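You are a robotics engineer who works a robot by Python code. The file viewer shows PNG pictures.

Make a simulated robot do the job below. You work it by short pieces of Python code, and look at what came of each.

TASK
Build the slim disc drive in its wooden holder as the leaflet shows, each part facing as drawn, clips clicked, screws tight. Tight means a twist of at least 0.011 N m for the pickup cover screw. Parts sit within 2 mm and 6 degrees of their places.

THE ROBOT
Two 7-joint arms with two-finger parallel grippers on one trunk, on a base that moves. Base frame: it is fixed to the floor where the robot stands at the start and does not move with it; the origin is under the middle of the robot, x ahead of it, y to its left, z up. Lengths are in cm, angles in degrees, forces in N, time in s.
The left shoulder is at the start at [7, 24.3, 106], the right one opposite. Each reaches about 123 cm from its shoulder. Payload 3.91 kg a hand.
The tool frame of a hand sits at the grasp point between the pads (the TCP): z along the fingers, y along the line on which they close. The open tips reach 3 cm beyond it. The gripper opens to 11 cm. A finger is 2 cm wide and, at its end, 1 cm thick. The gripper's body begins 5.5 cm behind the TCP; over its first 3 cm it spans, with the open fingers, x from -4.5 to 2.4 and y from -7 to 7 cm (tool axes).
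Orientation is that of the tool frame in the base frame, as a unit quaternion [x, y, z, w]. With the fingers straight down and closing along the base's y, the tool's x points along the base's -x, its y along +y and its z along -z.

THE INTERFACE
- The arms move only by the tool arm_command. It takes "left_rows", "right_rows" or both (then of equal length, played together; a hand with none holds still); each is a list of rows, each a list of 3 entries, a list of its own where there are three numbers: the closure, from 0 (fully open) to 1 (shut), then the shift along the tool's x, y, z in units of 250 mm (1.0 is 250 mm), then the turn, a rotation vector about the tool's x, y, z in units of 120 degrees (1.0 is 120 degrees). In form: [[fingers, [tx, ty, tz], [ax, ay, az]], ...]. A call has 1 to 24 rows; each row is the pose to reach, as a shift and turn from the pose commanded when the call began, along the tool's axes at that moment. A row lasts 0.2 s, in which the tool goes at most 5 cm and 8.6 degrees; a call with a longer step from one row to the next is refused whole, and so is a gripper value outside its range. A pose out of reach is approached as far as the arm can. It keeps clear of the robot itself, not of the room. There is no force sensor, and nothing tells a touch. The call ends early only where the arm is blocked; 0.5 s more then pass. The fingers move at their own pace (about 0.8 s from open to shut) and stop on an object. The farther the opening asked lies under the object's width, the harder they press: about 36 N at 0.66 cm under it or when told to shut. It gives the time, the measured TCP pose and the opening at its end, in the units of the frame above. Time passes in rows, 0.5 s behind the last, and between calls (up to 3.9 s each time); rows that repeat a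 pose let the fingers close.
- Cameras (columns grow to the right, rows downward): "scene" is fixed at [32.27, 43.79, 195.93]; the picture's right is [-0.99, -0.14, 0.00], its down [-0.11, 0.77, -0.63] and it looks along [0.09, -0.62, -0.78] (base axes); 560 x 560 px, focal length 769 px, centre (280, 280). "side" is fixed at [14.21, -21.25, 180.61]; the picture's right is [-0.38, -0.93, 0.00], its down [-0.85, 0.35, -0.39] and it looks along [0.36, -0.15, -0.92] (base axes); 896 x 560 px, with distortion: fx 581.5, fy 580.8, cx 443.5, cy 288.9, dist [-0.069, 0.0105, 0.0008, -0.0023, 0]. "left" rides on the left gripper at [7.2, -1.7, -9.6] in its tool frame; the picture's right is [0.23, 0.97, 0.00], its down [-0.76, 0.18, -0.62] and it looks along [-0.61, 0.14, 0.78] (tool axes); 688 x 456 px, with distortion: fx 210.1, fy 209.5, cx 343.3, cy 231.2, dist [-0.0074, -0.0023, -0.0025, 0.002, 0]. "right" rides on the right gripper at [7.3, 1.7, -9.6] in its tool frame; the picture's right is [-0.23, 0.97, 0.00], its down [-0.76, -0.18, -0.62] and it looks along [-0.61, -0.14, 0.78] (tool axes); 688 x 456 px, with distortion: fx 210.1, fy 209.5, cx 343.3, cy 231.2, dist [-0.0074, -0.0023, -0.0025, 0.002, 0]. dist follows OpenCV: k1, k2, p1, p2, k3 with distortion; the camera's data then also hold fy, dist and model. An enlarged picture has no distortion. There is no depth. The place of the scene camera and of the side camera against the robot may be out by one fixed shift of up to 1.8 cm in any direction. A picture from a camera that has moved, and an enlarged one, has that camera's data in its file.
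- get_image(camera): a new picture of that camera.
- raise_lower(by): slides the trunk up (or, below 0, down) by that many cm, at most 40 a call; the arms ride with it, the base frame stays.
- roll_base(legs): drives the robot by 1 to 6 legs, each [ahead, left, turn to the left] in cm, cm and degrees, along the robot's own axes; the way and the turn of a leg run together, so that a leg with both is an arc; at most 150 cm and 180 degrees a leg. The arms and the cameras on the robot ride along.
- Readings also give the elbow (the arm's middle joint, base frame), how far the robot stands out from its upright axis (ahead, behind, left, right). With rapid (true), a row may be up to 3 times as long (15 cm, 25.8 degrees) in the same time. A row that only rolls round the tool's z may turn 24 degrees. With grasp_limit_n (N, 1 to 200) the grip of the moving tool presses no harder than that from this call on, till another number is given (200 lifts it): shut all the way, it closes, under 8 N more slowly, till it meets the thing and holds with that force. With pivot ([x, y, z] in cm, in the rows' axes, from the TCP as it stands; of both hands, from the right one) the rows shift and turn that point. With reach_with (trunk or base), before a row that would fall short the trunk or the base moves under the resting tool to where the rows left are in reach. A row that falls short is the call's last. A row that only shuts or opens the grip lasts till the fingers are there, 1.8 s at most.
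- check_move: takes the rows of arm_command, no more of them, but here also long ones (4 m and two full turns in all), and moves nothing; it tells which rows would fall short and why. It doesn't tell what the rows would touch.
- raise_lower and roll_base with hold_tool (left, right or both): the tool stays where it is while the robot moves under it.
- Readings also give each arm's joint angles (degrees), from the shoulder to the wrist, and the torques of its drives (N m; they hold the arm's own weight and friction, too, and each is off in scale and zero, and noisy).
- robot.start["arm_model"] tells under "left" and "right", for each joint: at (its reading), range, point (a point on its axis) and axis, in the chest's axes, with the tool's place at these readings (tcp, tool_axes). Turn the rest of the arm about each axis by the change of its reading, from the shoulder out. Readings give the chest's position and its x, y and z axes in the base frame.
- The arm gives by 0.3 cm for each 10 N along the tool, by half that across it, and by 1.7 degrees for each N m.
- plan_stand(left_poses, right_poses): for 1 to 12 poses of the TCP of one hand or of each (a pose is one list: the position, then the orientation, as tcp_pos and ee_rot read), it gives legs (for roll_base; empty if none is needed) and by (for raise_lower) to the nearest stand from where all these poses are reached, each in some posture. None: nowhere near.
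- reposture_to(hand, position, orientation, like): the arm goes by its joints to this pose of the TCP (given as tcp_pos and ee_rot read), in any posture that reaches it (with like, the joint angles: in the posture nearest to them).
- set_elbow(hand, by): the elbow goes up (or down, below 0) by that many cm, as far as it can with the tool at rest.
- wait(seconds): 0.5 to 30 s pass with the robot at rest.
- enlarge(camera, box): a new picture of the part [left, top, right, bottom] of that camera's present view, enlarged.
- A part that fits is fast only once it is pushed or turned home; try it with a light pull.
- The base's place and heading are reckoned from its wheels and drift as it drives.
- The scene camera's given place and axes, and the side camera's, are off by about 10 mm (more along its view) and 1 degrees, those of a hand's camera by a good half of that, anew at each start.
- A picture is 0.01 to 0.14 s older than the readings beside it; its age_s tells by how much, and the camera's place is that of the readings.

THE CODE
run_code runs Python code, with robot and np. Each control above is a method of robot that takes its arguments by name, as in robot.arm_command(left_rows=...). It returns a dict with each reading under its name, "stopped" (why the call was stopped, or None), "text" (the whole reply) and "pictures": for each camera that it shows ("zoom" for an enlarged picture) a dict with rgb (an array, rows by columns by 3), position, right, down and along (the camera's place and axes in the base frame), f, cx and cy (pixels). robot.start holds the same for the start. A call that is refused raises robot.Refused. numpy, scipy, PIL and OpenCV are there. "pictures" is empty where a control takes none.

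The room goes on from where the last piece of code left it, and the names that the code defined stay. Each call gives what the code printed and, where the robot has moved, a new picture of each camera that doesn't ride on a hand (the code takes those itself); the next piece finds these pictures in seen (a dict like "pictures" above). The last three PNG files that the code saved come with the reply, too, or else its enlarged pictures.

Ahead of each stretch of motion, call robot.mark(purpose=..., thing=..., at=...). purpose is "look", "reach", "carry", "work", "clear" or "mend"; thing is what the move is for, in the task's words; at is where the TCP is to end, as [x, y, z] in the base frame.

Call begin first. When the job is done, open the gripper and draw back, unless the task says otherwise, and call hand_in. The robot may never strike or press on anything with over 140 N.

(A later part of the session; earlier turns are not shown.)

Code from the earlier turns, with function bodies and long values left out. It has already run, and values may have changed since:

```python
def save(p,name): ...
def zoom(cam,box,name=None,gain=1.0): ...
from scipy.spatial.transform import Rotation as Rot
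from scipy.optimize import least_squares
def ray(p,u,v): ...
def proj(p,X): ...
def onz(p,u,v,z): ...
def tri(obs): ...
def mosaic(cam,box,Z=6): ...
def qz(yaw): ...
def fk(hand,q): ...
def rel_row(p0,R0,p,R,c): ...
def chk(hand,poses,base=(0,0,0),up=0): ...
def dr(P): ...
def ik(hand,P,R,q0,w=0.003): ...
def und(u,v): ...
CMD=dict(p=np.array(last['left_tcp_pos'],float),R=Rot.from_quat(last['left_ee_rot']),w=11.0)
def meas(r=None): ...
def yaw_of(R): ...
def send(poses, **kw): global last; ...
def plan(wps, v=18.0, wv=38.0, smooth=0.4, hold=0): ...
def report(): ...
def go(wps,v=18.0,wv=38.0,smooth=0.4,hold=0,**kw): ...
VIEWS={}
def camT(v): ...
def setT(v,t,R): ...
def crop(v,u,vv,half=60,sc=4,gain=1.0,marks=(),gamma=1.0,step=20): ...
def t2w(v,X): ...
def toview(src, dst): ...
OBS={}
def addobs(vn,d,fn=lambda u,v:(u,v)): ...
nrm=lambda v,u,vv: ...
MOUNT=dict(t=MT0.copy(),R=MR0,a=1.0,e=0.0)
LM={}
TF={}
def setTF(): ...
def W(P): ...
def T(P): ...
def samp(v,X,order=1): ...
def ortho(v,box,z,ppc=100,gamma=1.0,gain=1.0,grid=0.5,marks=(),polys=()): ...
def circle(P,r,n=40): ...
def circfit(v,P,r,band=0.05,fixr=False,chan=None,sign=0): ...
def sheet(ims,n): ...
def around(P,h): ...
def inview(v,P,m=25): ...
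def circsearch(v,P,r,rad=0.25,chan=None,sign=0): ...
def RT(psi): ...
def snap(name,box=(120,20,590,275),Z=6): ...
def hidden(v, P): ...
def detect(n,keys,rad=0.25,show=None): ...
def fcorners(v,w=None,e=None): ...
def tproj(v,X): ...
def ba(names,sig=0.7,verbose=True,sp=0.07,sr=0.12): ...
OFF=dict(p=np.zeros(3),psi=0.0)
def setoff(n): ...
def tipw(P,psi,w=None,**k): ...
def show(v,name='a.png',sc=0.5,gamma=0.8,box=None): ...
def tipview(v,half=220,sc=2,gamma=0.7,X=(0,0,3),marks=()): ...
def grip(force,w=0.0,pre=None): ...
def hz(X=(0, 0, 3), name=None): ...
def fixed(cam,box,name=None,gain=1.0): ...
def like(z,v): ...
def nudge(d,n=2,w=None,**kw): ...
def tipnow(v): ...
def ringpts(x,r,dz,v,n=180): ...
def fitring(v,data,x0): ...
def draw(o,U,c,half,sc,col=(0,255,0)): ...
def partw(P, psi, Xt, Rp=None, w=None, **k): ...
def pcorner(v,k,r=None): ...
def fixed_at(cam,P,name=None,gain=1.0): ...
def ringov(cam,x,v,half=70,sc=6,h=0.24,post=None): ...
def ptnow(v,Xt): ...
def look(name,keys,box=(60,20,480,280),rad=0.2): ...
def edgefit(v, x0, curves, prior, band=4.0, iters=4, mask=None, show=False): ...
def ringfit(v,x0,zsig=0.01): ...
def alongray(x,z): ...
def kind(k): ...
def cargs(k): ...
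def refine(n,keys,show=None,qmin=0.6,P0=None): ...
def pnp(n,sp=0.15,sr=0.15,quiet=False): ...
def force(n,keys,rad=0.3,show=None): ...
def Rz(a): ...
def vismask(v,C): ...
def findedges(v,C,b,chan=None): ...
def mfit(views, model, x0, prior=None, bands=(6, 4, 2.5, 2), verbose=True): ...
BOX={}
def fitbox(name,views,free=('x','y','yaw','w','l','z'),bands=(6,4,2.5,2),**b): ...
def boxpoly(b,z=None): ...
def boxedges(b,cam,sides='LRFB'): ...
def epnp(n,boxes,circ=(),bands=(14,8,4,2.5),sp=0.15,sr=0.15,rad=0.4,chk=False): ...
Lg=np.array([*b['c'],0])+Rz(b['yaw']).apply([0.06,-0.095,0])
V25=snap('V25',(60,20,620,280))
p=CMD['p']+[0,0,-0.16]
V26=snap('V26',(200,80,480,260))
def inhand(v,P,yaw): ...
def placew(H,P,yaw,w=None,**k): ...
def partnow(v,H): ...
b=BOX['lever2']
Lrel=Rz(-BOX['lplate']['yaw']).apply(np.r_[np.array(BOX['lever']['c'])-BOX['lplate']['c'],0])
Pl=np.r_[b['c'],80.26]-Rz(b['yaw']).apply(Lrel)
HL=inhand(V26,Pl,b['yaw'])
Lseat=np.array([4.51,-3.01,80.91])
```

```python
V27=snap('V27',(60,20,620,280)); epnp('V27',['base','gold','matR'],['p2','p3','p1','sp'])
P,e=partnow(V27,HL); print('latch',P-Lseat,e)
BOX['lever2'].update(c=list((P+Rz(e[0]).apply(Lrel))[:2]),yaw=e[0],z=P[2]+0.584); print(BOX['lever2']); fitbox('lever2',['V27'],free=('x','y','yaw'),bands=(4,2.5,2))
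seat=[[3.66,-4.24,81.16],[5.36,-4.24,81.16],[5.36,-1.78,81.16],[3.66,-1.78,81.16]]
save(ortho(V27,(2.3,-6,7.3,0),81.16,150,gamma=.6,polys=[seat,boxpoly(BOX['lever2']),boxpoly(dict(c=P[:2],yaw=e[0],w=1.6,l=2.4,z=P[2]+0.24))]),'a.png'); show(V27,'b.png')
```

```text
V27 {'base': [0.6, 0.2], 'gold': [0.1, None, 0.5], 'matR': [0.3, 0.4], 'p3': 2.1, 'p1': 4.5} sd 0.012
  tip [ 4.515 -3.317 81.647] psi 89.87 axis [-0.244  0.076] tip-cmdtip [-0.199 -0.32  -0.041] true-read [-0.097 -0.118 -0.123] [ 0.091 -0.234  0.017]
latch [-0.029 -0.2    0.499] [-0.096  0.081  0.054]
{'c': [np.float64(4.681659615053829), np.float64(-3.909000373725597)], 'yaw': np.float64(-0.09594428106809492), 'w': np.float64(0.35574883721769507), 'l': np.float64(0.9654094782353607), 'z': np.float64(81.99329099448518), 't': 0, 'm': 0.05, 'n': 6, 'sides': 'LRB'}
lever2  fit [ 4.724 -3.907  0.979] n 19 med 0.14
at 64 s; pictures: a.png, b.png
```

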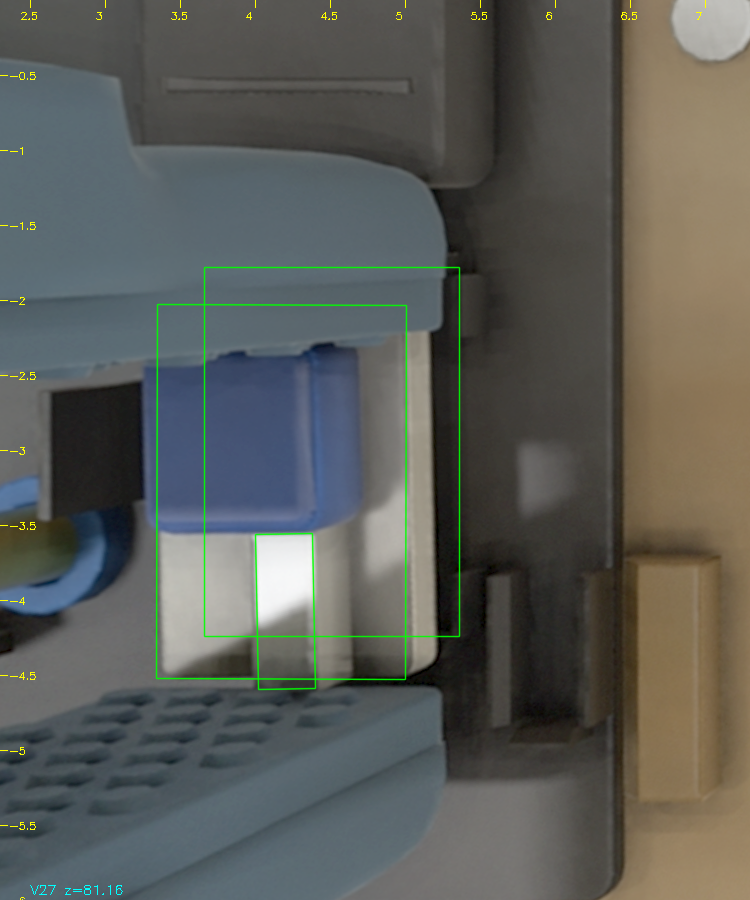

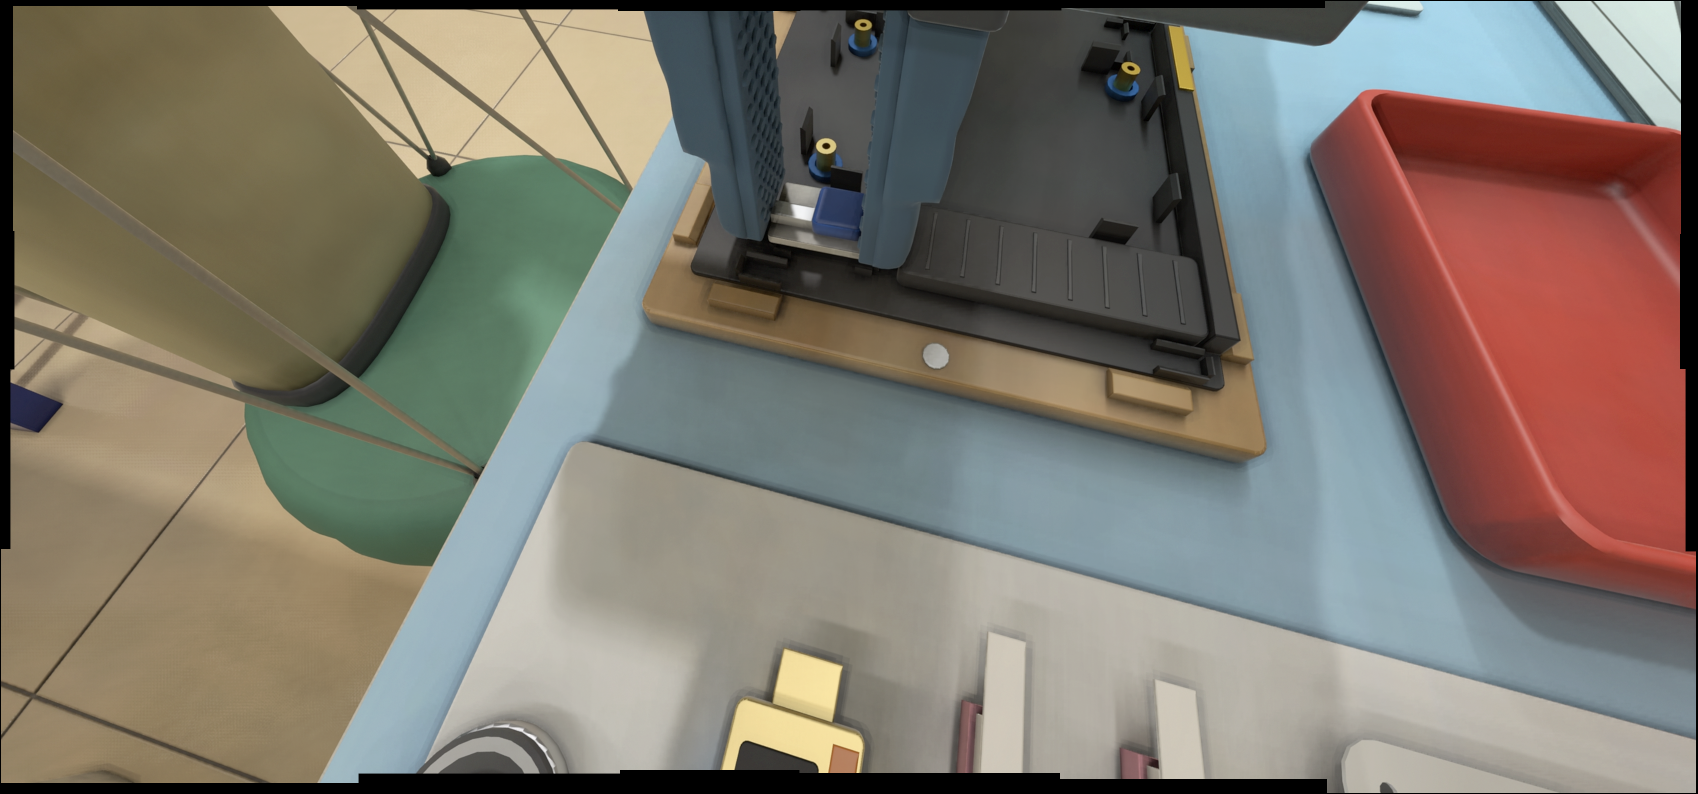

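```python
ims=[]
for key in [k for k in OBS if k[0]=='V27']: OBS.pop(key)
force('V27',['p1','p2','p3','wr'],0.3,ims); pnp('V27')
P,e=partnow(V27,HL); print('latch',P-Lseat,e)
save(sheet(ims,8),'b.png')
save(ortho(V27,(-6,-8,12,7),80.91,90,gamma=.6,polys=[boxpoly(BOX[k]) for k in('base','gold','matR')]),'a.png')
```

```text
V27 pnp {'p1': 0.7, 'p2': 0.3, 'p3': 1.5, 'wr': 1.1} true-read [-0.063 -0.045 -0.02 ] [ 0.033 -0.152  0.224]
  tip [ 4.567 -3.253 81.75 ] psi 90.08 axis [  0.091  -0.064 -57.3  ] tip-cmdtip [-0.147 -0.255  0.062]
latch [ 0.024 -0.136  0.602] [ 0.111 -0.254 -0.085]
at 64 s; pictures: b.png, a.png
```

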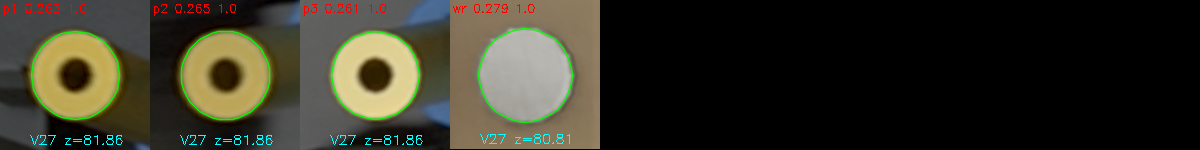

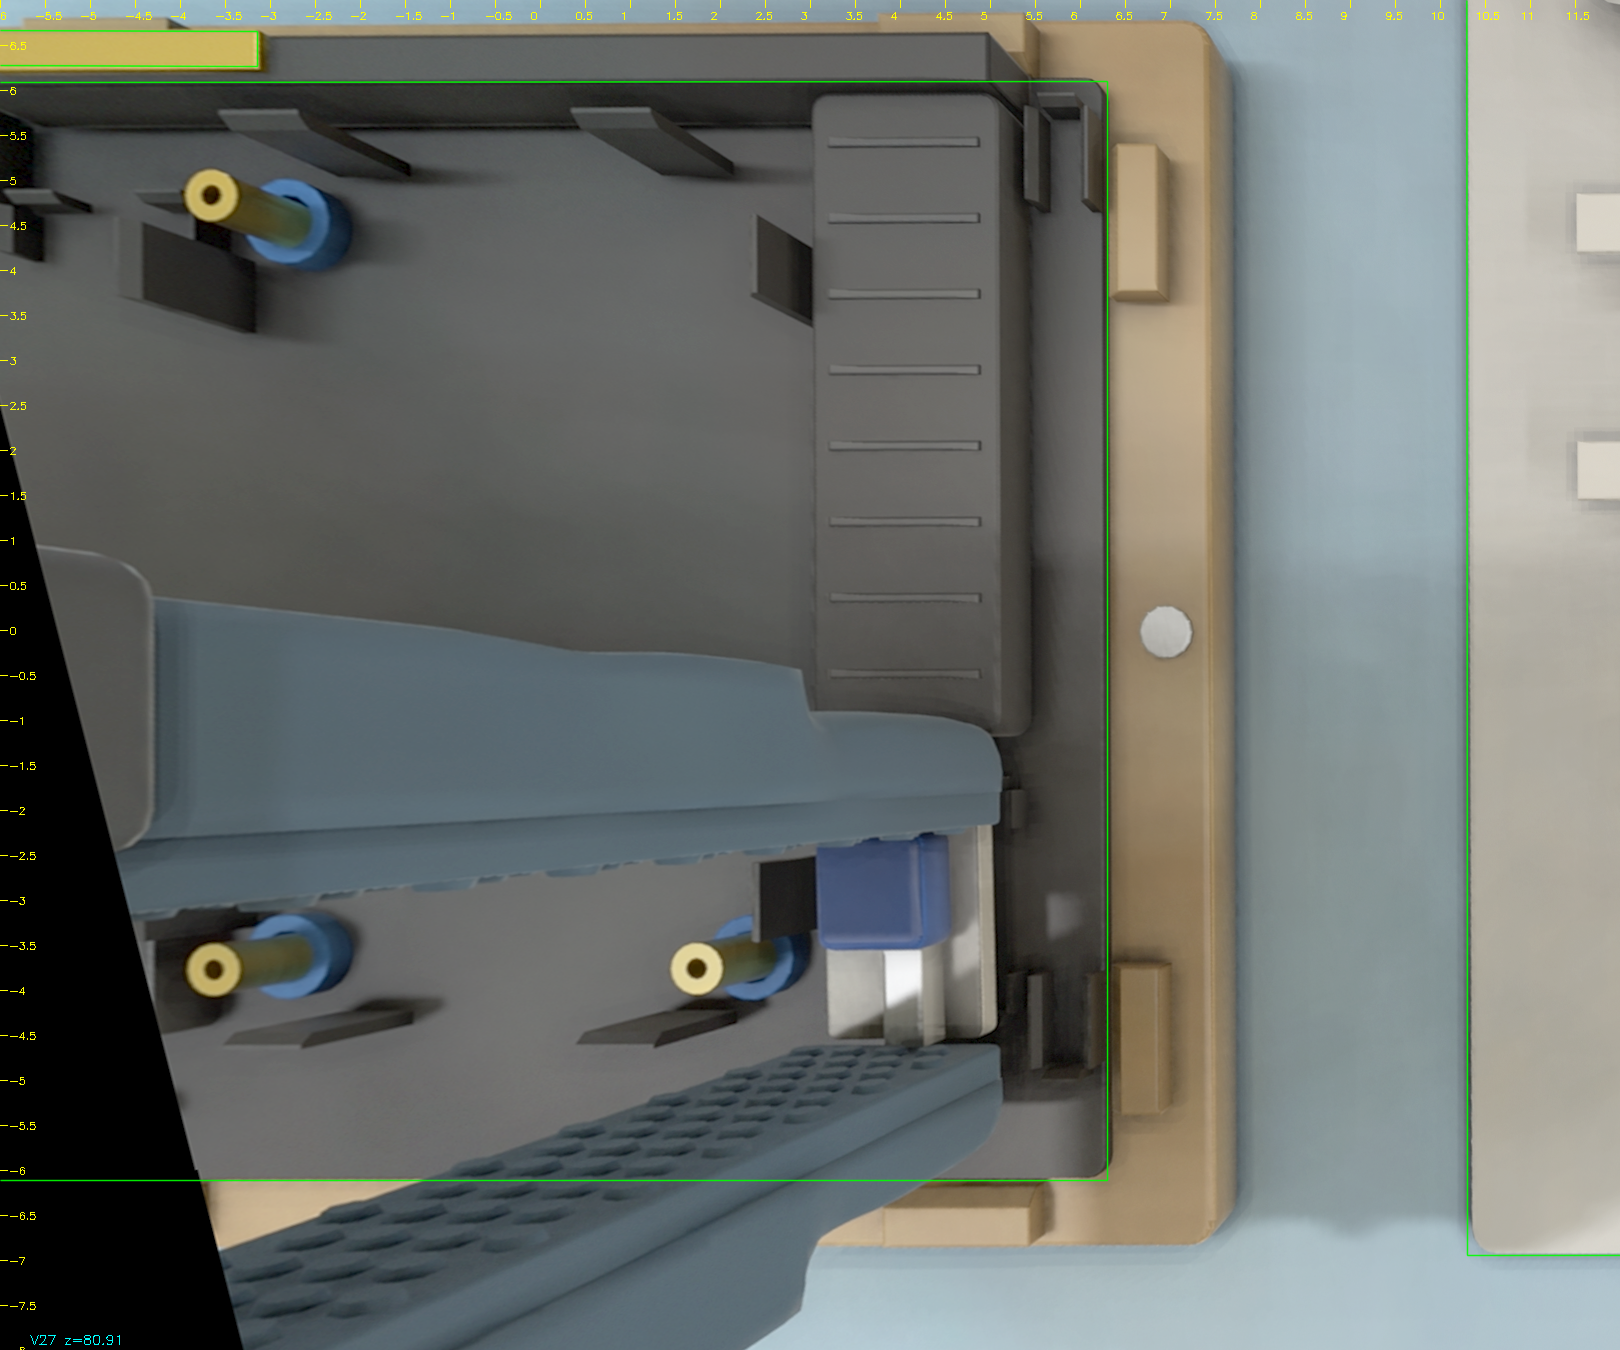

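```python
def epnp(n,boxes,circ=(),bands=(14,8,4,2.5),sp=0.15,sr=0.15,rad=0.4,forced=False,d0=None,quiet=False):
    v=VIEWS[n]
    def cam(d):
        R=Rot.from_rotvec(np.radians(d[3:]))*v['R']; p=v['tcp']+d[:3]; return p+R.apply(MOUNT['t']),R*MOUNT['R'],p,R
    def apply(d):
        t,R,p,Rt=cam(d); setT(v,t,R); v['tp'],v['tR']=p,Rt
    d=np.r_[0.5*(v['cmd'][0]+TF['R'].apply(OFF['p'])-v['tcp']),0,0,0] if d0 is None else d0; apply(d)
    for key in [k for k in OBS if k[0]==n]: OBS.pop(key)
    if circ:
        (force if forced else detect)(n,circ,rad)
        if sum(k[0]==n for k in OBS)>=2:
            pnp(n,quiet=True); d=np.r_[v['tp']-v['tcp'],np.degrees((v['tR']*v['R'].inv()).as_rotvec())]; bands=[b for b in bands if b<=8]
    ks=[k for (m,k) in OBS if m==n]
    for it,b in enumerate(bands):
        apply(d)
        Cs=[(nm,W(C)) for nm in boxes for C in boxedges(BOX[nm],T(v['position']))]
        Cs=[(nm,C) for nm,C in Cs if vismask(v,C).sum()>=3]
        tg=[findedges(v,C,b) for nm,C in Cs]
        def f(d,parts=False):
            apply(d)
            out=[w*((proj(v,C)-E)*nn).sum(1)/1.5 for (nm,C),(E,nn,w) in zip(Cs,tg)]
            out+=[(proj(v,LM[k])-OBS[(n,k)])/(0.25 if kind(k)=='p' else 1.0) for k in ks]
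            if parts: return out
            return np.concatenate(out+[d[:3]/sp,d[3:]/sr])
        s=least_squares(f,d,loss='soft_l1',f_scale=max(1.0,b/4)); d=s.x
    out=f(d,True); rep={}; v['d']=d
    for (nm,C),o in zip(Cs,out): rep.setdefault(nm,[]).append(round(float(np.median(np.abs(o[o!=0]))*1.5),1) if (o!=0).any() else None)
    for k in ks: rep[k]=round(float(np.linalg.norm(proj(v,LM[k])-OBS[(n,k)])),1)
    sd=np.sqrt(np.diag(np.linalg.inv(s.jac.T@s.jac)))
    if quiet: return
    print(n,rep,'sd',sd[:3].max().round(3))
    tip=tipnow(v); ct=T(v['cmd'][0]+v['cmd'][1].apply([0,0,3]))
    print('  tip',tip,'psi %.2f'%(yaw_of(v['tR'])-TF['yaw']),'axis',TF['R'].inv().apply(v['tR'].apply([0,0,1]))[:2]*57.3,'tip-cmdtip',tip-ct,'true-read',TF['R'].inv().apply(d[:3]),d[3:])
epnp('V27',[],['p1','p2','p3'],forced=True); print('latch',partnow(V27,HL)[0]-Lseat)
epnp('V27',['base','gold'],['p1','p2','p3'],forced=True); P,e=partnow(V27,HL); print('latch',P-Lseat,e)
epnp('V27',['matR'],['wr'],forced=True); print('latch vs bench',partnow(V27,HL)[0]-Lseat)
epnp('V27',['base','gold'],['p1','p2','p3'],forced=True,quiet=True)
save(ortho(V27,(2.3,-6.5,7.6,0.5),81.2,150,gamma=.5,gain=1.3,polys=[boxpoly(BOX['base']),[[5.36,-4.2,81.16],[5.46,-4.2,81.24],[5.46,-3.8,81.24],[5.36,-3.8,81.16]],[[5.36,-2.2,81.16],[5.46,-2.2,81.24],[5.46,-1.8,81.24],[5.36,-1.8,81.16]],boxpoly(dict(c=P[:2],yaw=e[0],w=1.6,l=2.4,z=P[2]+0.24))]),'a.png')
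```

```text
V27 {'p1': 0.0, 'p2': 0.0, 'p3': 0.0} sd 0.019
  tip [ 4.578 -3.274 81.741] psi 89.93 axis [-0.089 -0.037] tip-cmdtip [-0.136 -0.277  0.053] true-read [-0.042 -0.069 -0.029] [-0.001 -0.066  0.07 ]
latch [ 0.034 -0.157  0.593]
V27 {'base': [0.4, 0.5], 'gold': [0.5, 0.1, 0.6], 'p1': 0.3, 'p2': 0.1, 'p3': 0.3} sd 0.02
  tip [ 4.565 -3.277 81.732] psi 89.90 axis [-0.07  -0.027] tip-cmdtip [-0.148 -0.28   0.044] true-read [-0.056 -0.072 -0.038] [-0.022 -0.067  0.048]
latch [ 0.022 -0.16   0.584] [-0.065 -0.093 -0.049]
V27 {'matR': [0.0, 0.2], 'wr': 2.1} sd 0.029
  tip [ 4.532 -3.245 81.777] psi 89.91 axis [-0.025 -0.129] tip-cmdtip [-0.182 -0.248  0.089] true-read [-0.091 -0.035  0.007] [-0.02   0.045  0.055]
latch vs bench [-0.011 -0.128  0.629]
at 64 s; pictures: a.png
```

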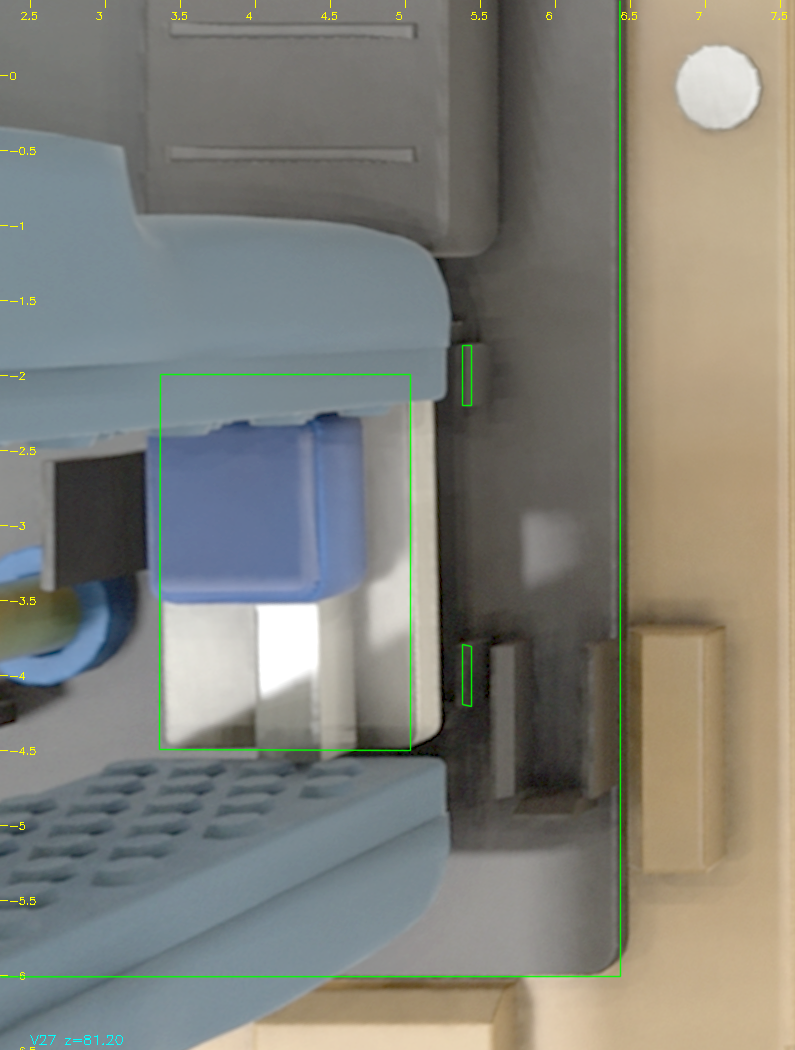

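```python
Lseat=np.array([4.51,-3.0,80.91]); HL=(HL[0]+[0.025,0,0],HL[1])
nudge([-0.035,0.14,-0.13],3)
OFF['p']=np.array([-0.15,-0.26,0.05])
V28=snap('V28',(160,120,480,280)); epnp('V28',['base','gold'],['p1','p2','p3'],forced=True)
P,e=partnow(V28,HL); print('latch',P-Lseat,e)
save(tipview(V28,200,2),'a.png')
```

```text
t 65.0 tcp [ 38.97 -34.66  84.73] yaw 64.84 w 2.13 | meas-cmd [-0.085  0.304  0.172] rot [0.055 0.212 0.143] | elbow [63.49, 9.61, 102.31] q [68.9, 8.9, -92.5, 114.6, -111.7, 93.3, 8.6] tq [50.1, -3.83, 27.39, 11.59, -0.22, 0.25, -0.31]
V28 {'base': [0.5, 0.5], 'gold': [0.5, 0.3, 0.7], 'p1': 0.3, 'p2': 0.1, 'p3': 0.4} sd 0.022
  tip [ 4.47  -3.097 81.583] psi 89.96 axis [-0.039 -0.084] tip-cmdtip [-0.209 -0.24   0.025] true-read [ 0.023 -0.027 -0.147] [-0.122 -0.063 -0.155]
latch [-0.048  0.01   0.435] [-0.013 -0.124 -0.106]
at 65 s; pictures: scene, side, a.png
```

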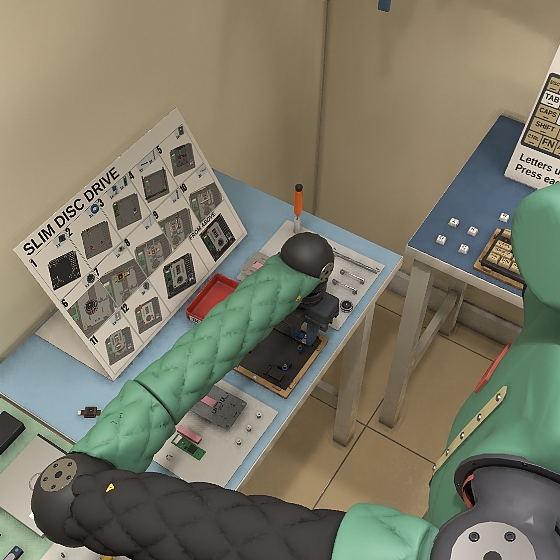

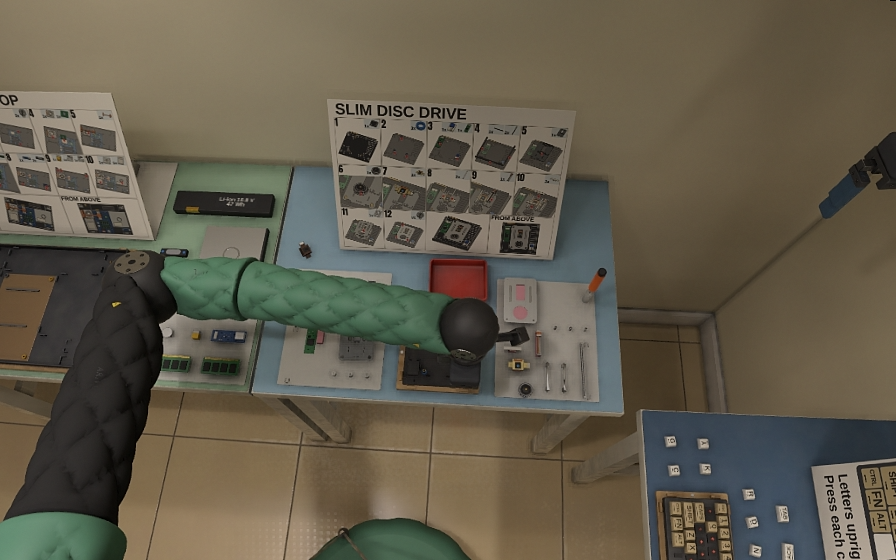

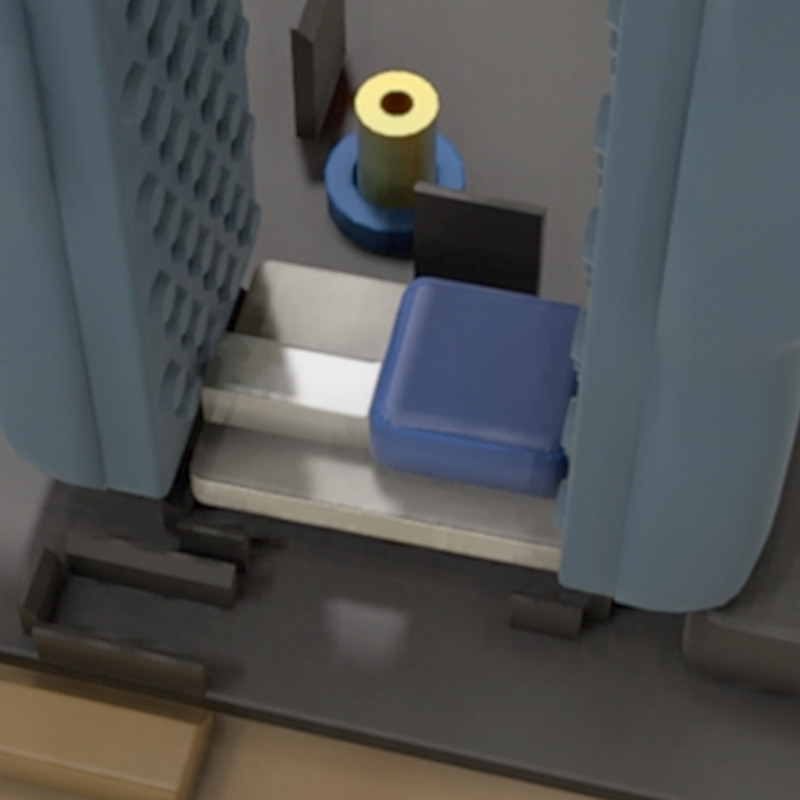

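```python
p=CMD['p']+TF['R'].apply([0.015,0,0.01])
send([(p,CMD['R'],CMD['w'])]*2+[(p,CMD['R'],2.6)]*1); report()
V29=snap('V29',(160,120,480,280)); epnp('V29',['base','gold'],['p1','p2','p3'],forced=True)
save(tipview(V29,200,2),'a.png')
save(ortho(V29,(2.3,-6.5,7.6,0.5),81.15,130,gamma=.6,gain=1.2,polys=[boxpoly(dict(c=Lseat[:2],yaw=0,w=1.6,l=2.4,z=81.15))]),'b.png')
```

```text
t 65.9 tcp [ 39.16 -34.68  84.71] yaw 64.84 w 2.62 | meas-cmd [0.111 0.298 0.142] rot [-0.006  0.309  0.143] | elbow [63.56, 9.1, 102.59] q [68.9, 8.9, -92.4, 114.5, -111.6, 93.3, 8.5] tq [52.18, -4.74, 26.29, 13.1, -0.28, 0.21, -0.28]
V29 {'base': [0.5, 0.3], 'gold': [0.5, 0.3, 0.8], 'p1': 0.3, 'p2': 0.1, 'p3': 0.5} sd 0.02
  tip [ 4.478 -3.038 81.691] psi 89.96 axis [-0.015 -0.152] tip-cmdtip [-0.216 -0.18   0.123] true-read [ 0.092 -0.145 -0.019] [-0.054 -0.088 -0.152]
at 66 s; pictures: scene, side, a.png, b.png
```

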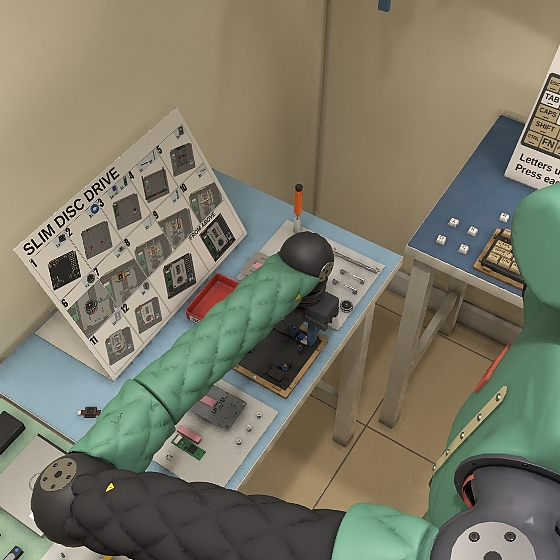

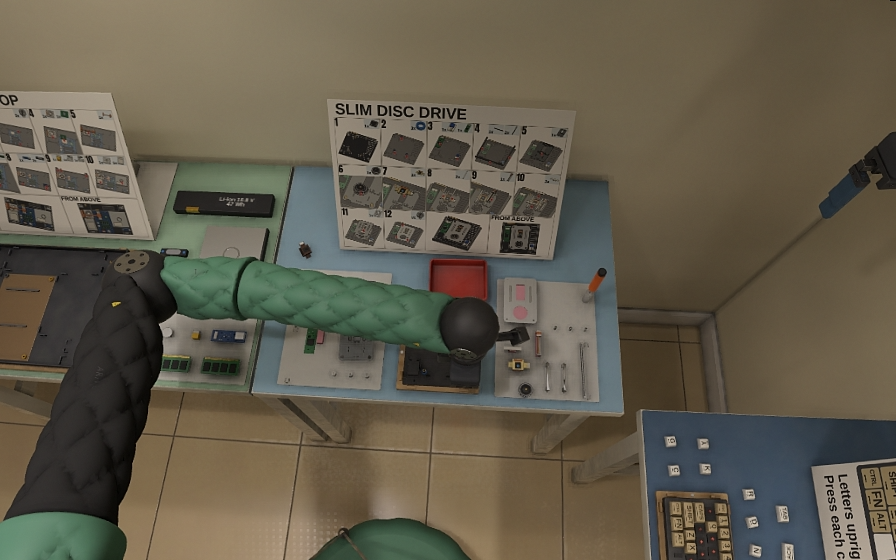

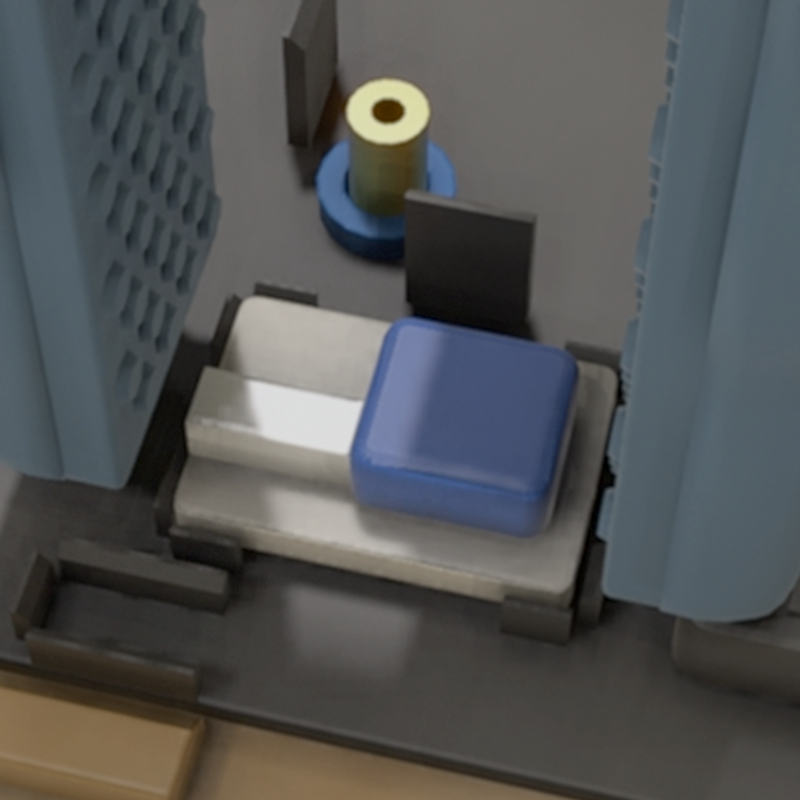

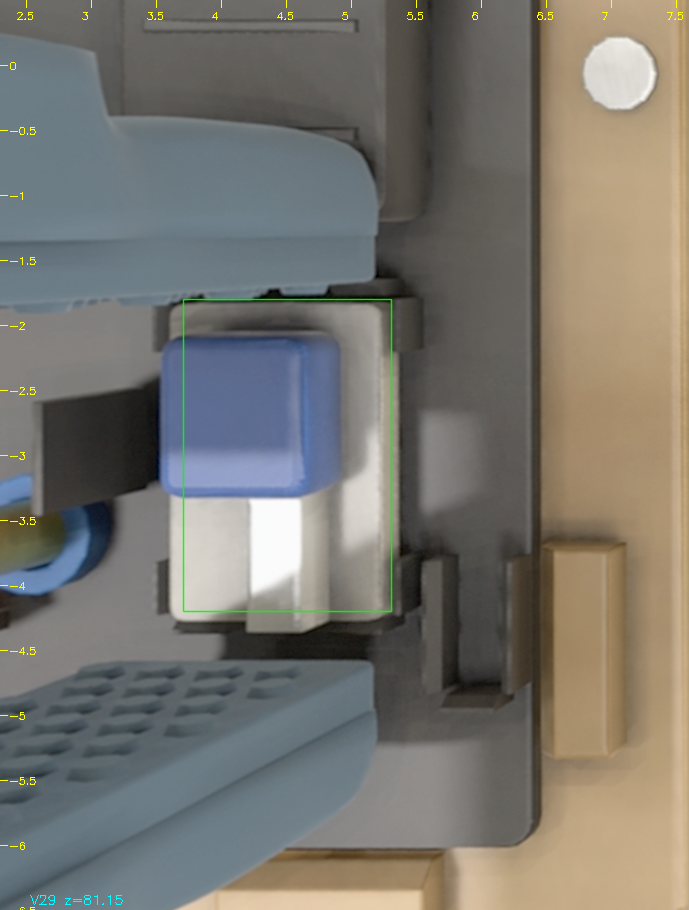

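```python
c_=fixed_at('scene',Lseat+[0,0,0.3]); s_=fixed_at('side',Lseat+[0,0,0.3])
pl=[boxpoly(dict(c=Lseat[:2],yaw=0,w=1.6,l=2.4,z=81.15)),boxpoly(dict(c=Lseat[:2]+Lrel[:2],yaw=0,w=.356,l=.965,z=81.494))]
save(np.hstack([ortho(v,(2.3,-6,7,-0.5),81.15,130,gamma=.6,gain=1.2,polys=pl) for v in(c_,s_,V29)]),'a.png')
```

```text
at 66 s; pictures: a.png
```

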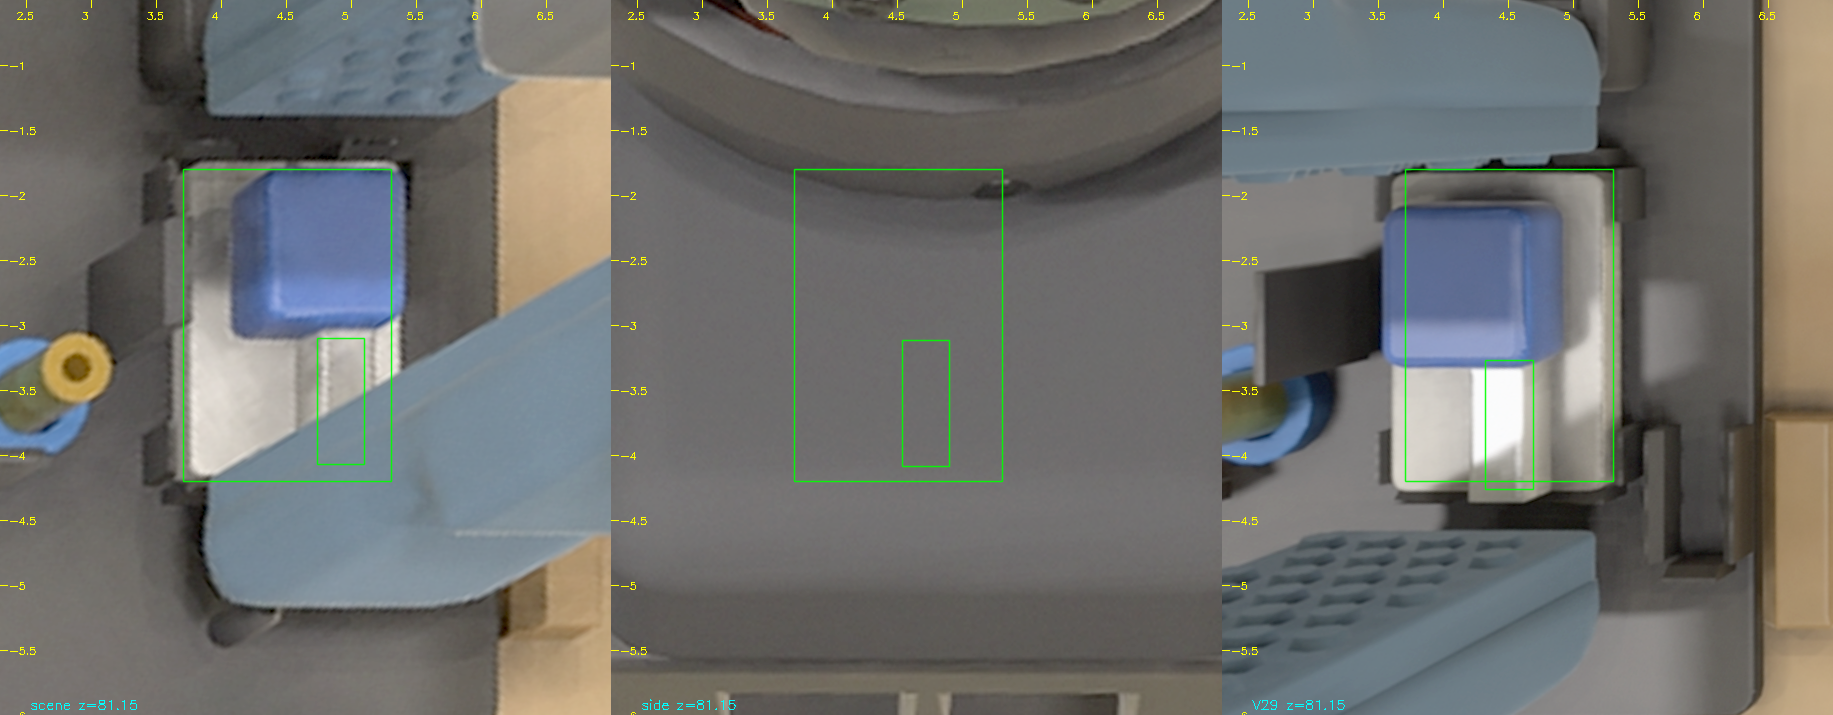

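```python
OFF['p']=np.array([-0.2,-0.21,0.07]); OFF['psi']=0
robot.mark(purpose='work',thing='press the eject latch until it clicks',at=list(W([4.6,-2.75,84.6])))
go([tipw([4.55,-3.0,82.25],90,2.6,v=3),tipw([4.6,-2.72,82.25],90,0.3,t=0.4),tipw([4.6,-2.72,81.25],90,0.3,v=1.5)],smooth=0.2,hold=1)
V30=snap('V30',(160,120,480,280)); epnp('V30',['base','gold'],['p1'],forced=True,d0=np.zeros(6))
save(tipview(V30,200,2),'a.png')
```

```text
t 68.0 tcp [ 39.37 -35.1   84.63] yaw 64.84 w 0.14 | meas-cmd [0.047 0.115 0.45 ] rot [0.29  0.184 0.111] | elbow [63.31, 9.38, 102.81] q [69.1, 8.6, -92.4, 113.8, -111.4, 93.3, 8.1] tq [45.64, -4.76, 19.39, 8.85, -0.21, -0.44, -0.24]
V30 {'base': [0.0, 0.0], 'gold': [0.2, 0.3, 1.0], 'p1': 0.1} sd 0.023
  tip [ 4.632 -2.543 81.7  ] psi 90.06 axis [-0.191 -0.353] tip-cmdtip [-0.168 -0.033  0.52 ] true-read [-0.034 -0.009  0.07 ] [ 0.033  0.053 -0.055]
at 68 s; pictures: scene, side, a.png
```

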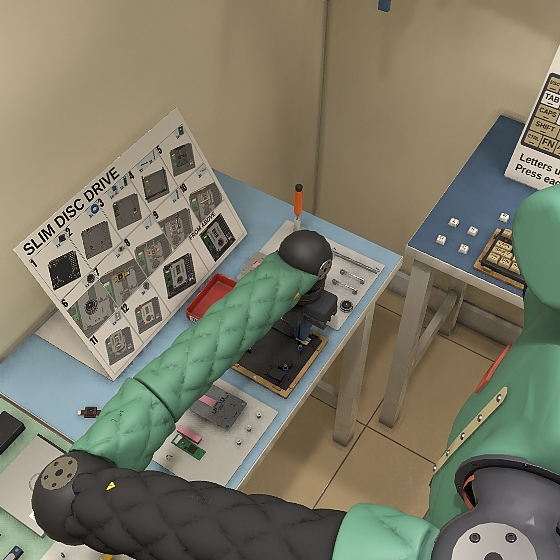

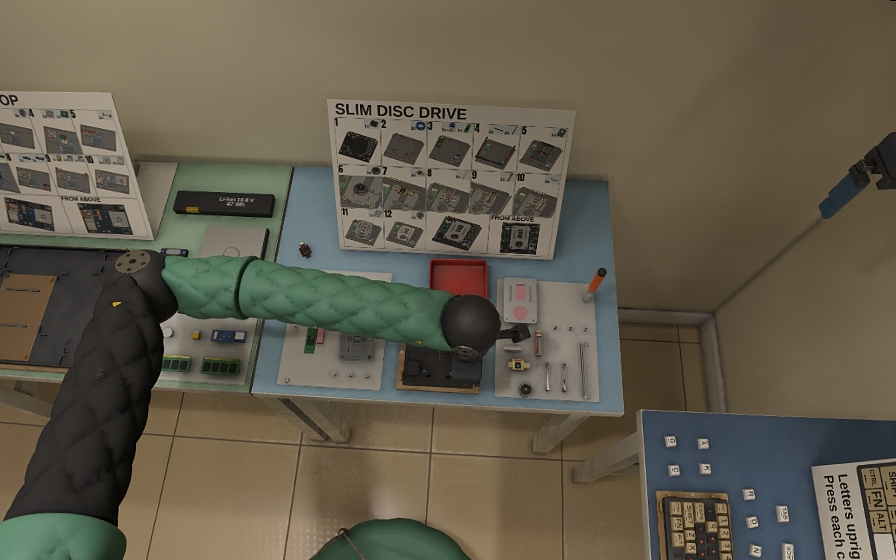

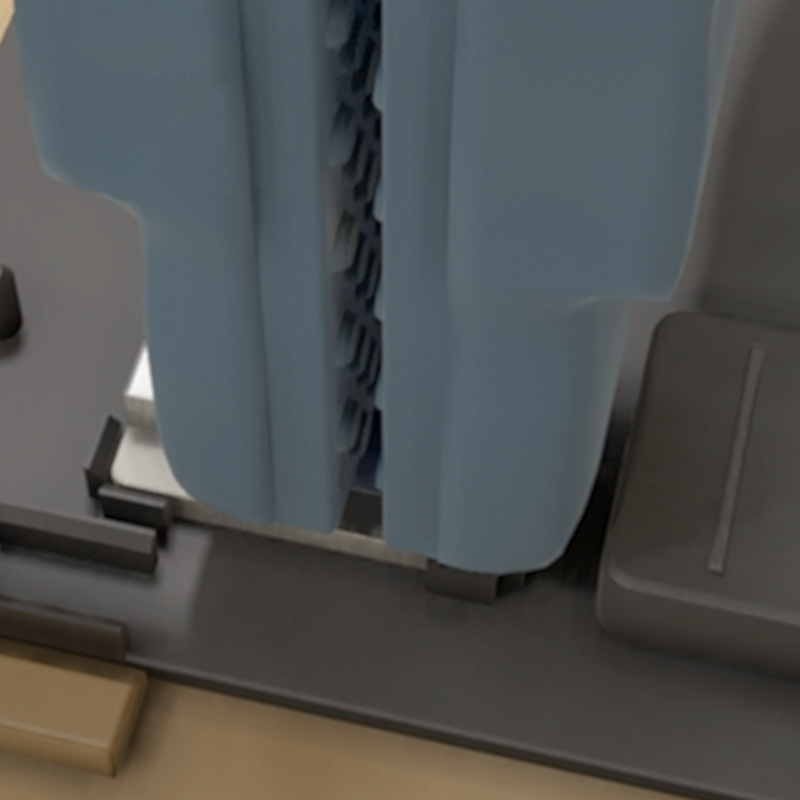

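```python
b=BOX['conn']; Pg=np.array([b['c'][0]+0.0,b['c'][1],80.46]); Ppsi=90+BOX['pcb']['yaw']
OFF['p']=np.array([-0.18,-0.13,0.08])
robot.mark(purpose='reach',thing='circuit board',at=list(W(Pg+[0,0,3])))
go([dict(p=CMD['p']+[0,0,2.4],v=7),tipw([-23,3.8,83.8],Ppsi,1.5,v=19),tipw([Pg[0],Pg[1],82.2],Ppsi,1.5,v=7),tipw(Pg+[0,0,0.75],Ppsi,1.5,v=3.5)])
c_=fixed_at('scene',Lseat+[0,0,0.3]); s_=fixed_at('side',Lseat+[0,0,0.3])
save(np.hstack([ortho(v,(2.3,-6,7,-0.5),81.15,130,gamma=.6,gain=1.2,polys=pl) for v in(c_,s_)]),'b.png')
BOX['lever2'].update(c=list(Lseat[:2]+Lrel[:2]),yaw=0,z=81.494,sides='LRFB'); fitbox('lever2',[c_,s_],free=('x','y','yaw','z'))
V31=snap('V31',(60,20,620,280)); epnp('V31',['pcb','chip','conn','pink','frame','matL'])
print(Pg-tipnow(V31)); show(V31)
```

```text
t 71.2 tcp [ 57.6  -11.96  84.16] yaw 64.27 w 1.44 | meas-cmd [0.001 0.256 0.03 ] rot [0.097 0.061 0.03 ] | elbow [63.79, 38.23, 107.93] q [71.0, 40.0, -91.0, 122.6, -109.6, 86.6, -14.0] tq [48.95, 1.92, 25.74, 10.81, -0.64, 0.26, -0.35]
lever2  fit [ 4.704 -3.742  0.143 81.489] n 52 med 0.19
V31 {'pcb': [0.0, 0.5, 0.3, 1.3], 'chip': [0.0, 0.2, 0.2], 'conn': [0.2, 0.8, 0.2, 0.2], 'pink': [0.8, 0.8, 0.2, 0.3], 'frame': [0.1, 0.2, 0.4], 'matL': [0.2, 0.1, 0.3]} sd 0.004
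  tip [-24.088   4.002  81.146] psi 89.60 axis [-0.012 -0.05 ] tip-cmdtip [-0.287 -0.196  0.016] true-read [-0.055 -0.085 -0.014] [-0.064 -0.021  0.057]
[ 0.107  0.066 -0.686]
at 71 s; pictures: scene, side, b.png, a.png
```

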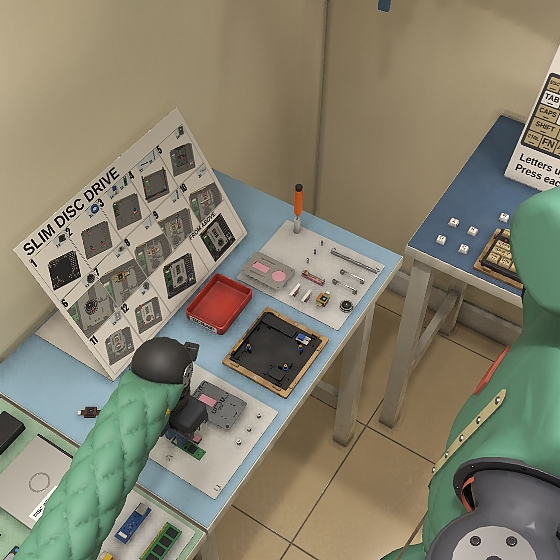

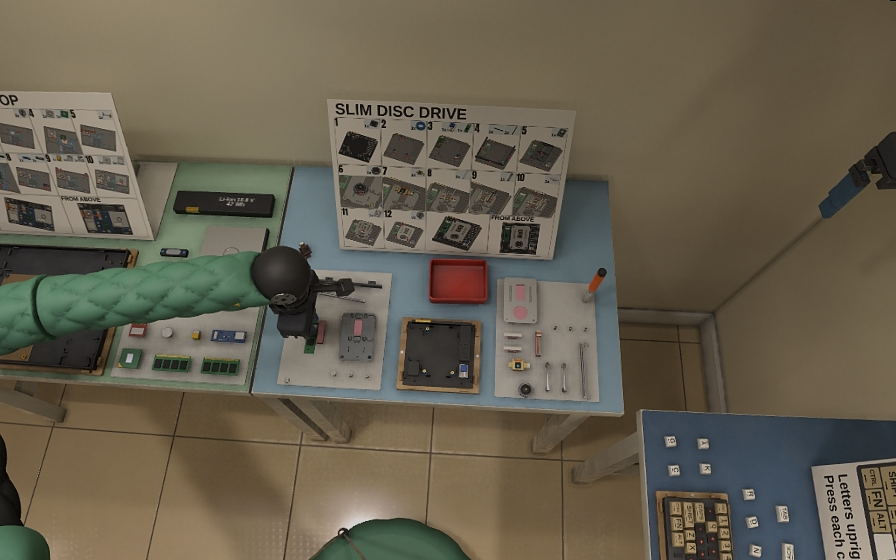

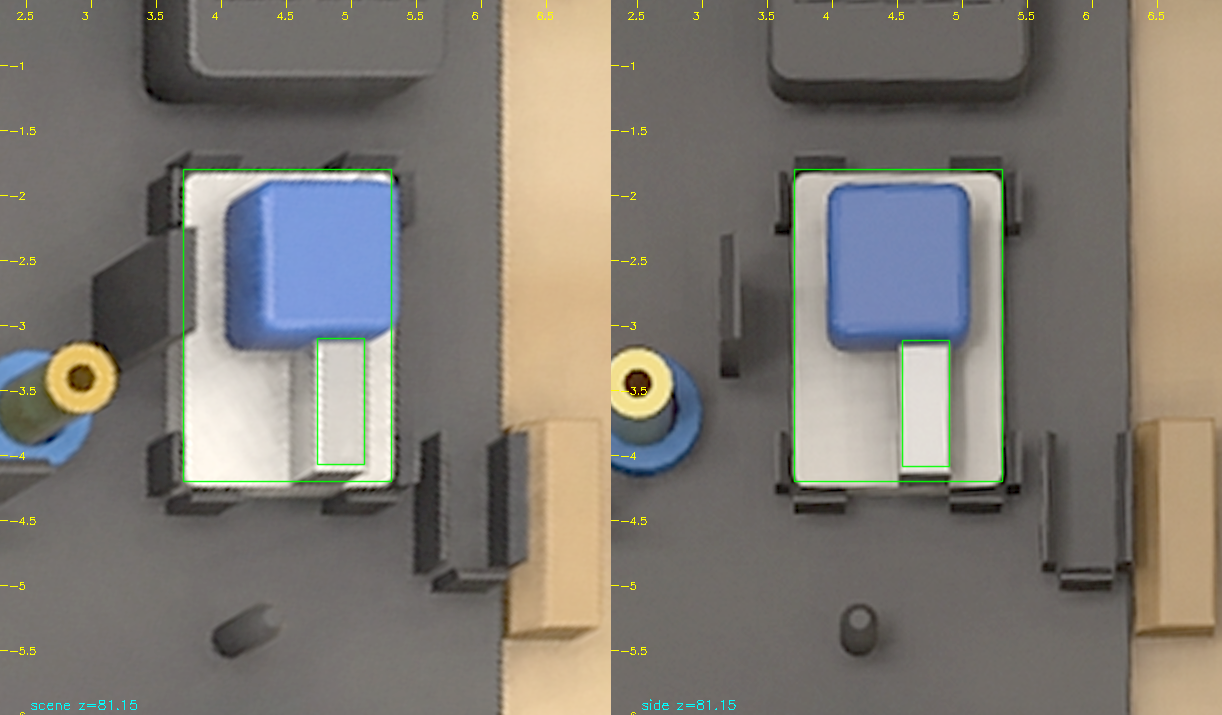

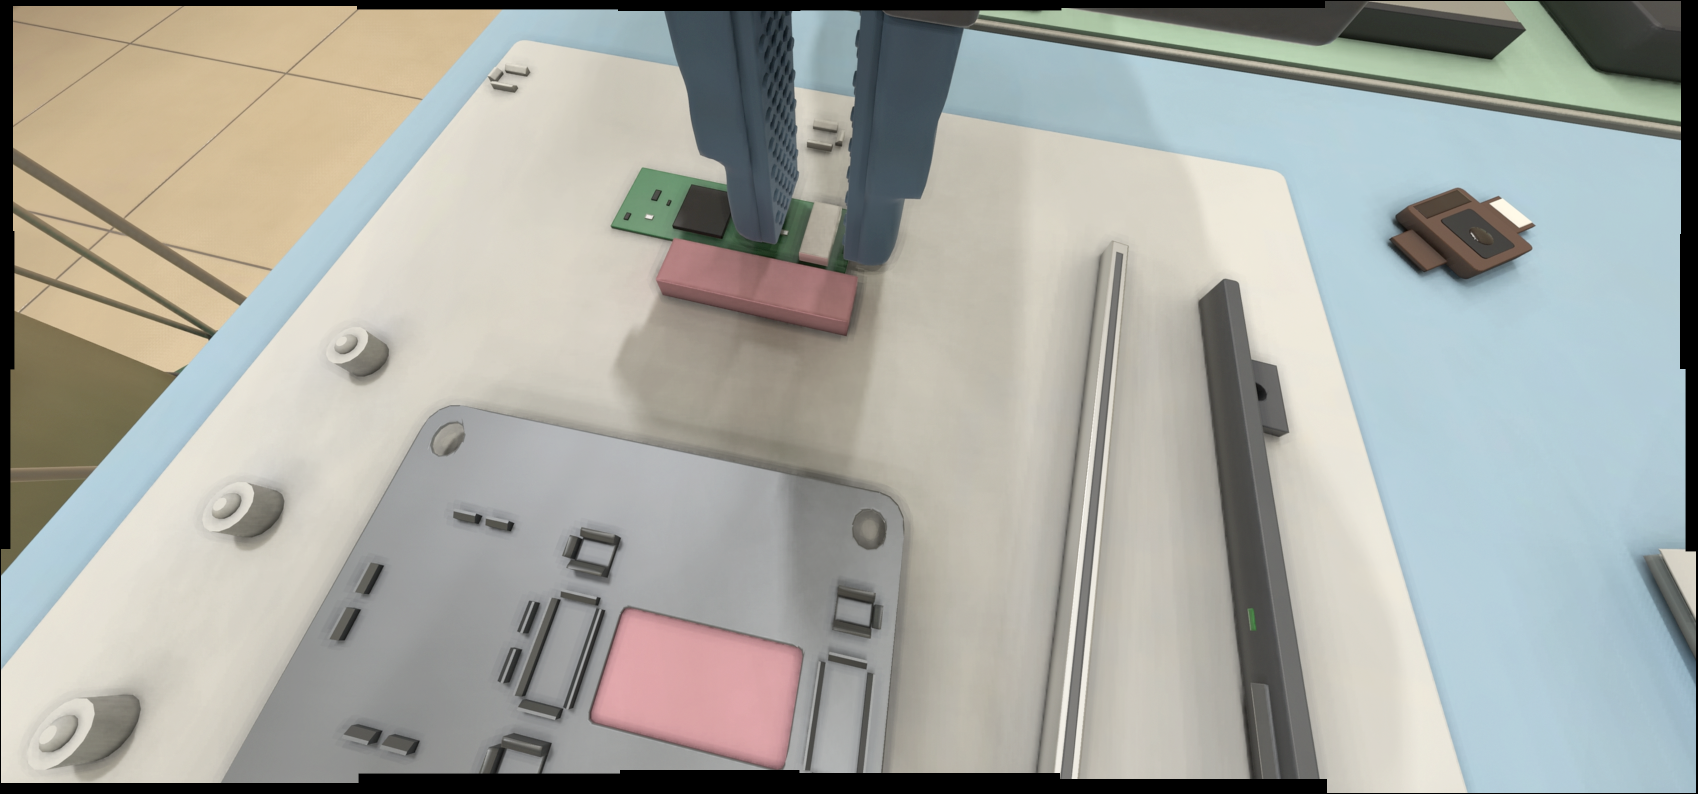

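```python
go([dict(p=CMD['p']+TF['R'].apply([0.07,0.045,-0.2]),v=2),dict(p=CMD['p']+TF['R'].apply([0.07,0.045,-0.68]),v=2)],smooth=0.2,hold=1)
send([(CMD['p'],CMD['R'],0.45)],grasp_limit_n=12); report()
V32=snap('V32',(160,60,520,260)); epnp('V32',['pink','frame','matL'])
for k in('pcb','chip','conn'): BOX[k+'2']=dict(BOX[k])
fitbox('pcb2',['V32'],free=('x','y','yaw'),sides='LF'); fitbox('chip2',['V32'],free=('x','y','yaw')); fitbox('conn2',['V32'],free=('x','y','yaw'),sides='LRF')
save(ortho(V32,(-26,-2,-21,6),80.39,100,gamma=.7,polys=[boxpoly(BOX[k]) for k in('pcb2','chip2','conn2')]),'a.png')
```

```text
t 72.3 tcp [ 57.69 -12.08  83.45] yaw 64.27 w 1.44 | meas-cmd [0.08  0.218 0.   ] rot [0.097 0.061 0.03 ] | elbow [63.67, 37.79, 107.48] q [70.7, 39.8, -91.3, 122.2, -110.1, 86.3, -14.1] tq [47.9, 1.68, 25.44, 10.97, -0.35, 0.15, -0.29]
t 74.0 tcp [ 57.69 -12.12  83.42] yaw 64.33 w 0.64 | meas-cmd [ 0.08   0.178 -0.03 ] rot [-0.122  0.194  0.091] | elbow [63.37, 38.1, 107.34] q [70.6, 39.8, -91.2, 122.1, -110.1, 86.1, -14.2] tq [48.54, 3.4, 26.28, 11.71, -0.5, 0.22, -0.2]
V32 {'pink': [0.9, 0.9, 0.4, 1.0], 'frame': [0.1, 0.0, 0.3], 'matL': [0.1, 0.2, 0.1]} sd 0.004
  tip [-23.925   4.123  80.476] psi 89.56 axis [ 0.249 -0.075] tip-cmdtip [-0.194 -0.119  0.026] true-read [-0.012 -0.112  0.056] [-0.071 -0.02  -0.038]
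pcb2  fit [-23.979   1.938  -0.569] n 30 med 0.02
chip2  fit [-24.005   1.131  -0.411] n 28 med 0.23
conn2  fit [-23.991   4.068  -0.106] n 10 med 0.08
at 74 s; pictures: scene, side, a.png
```

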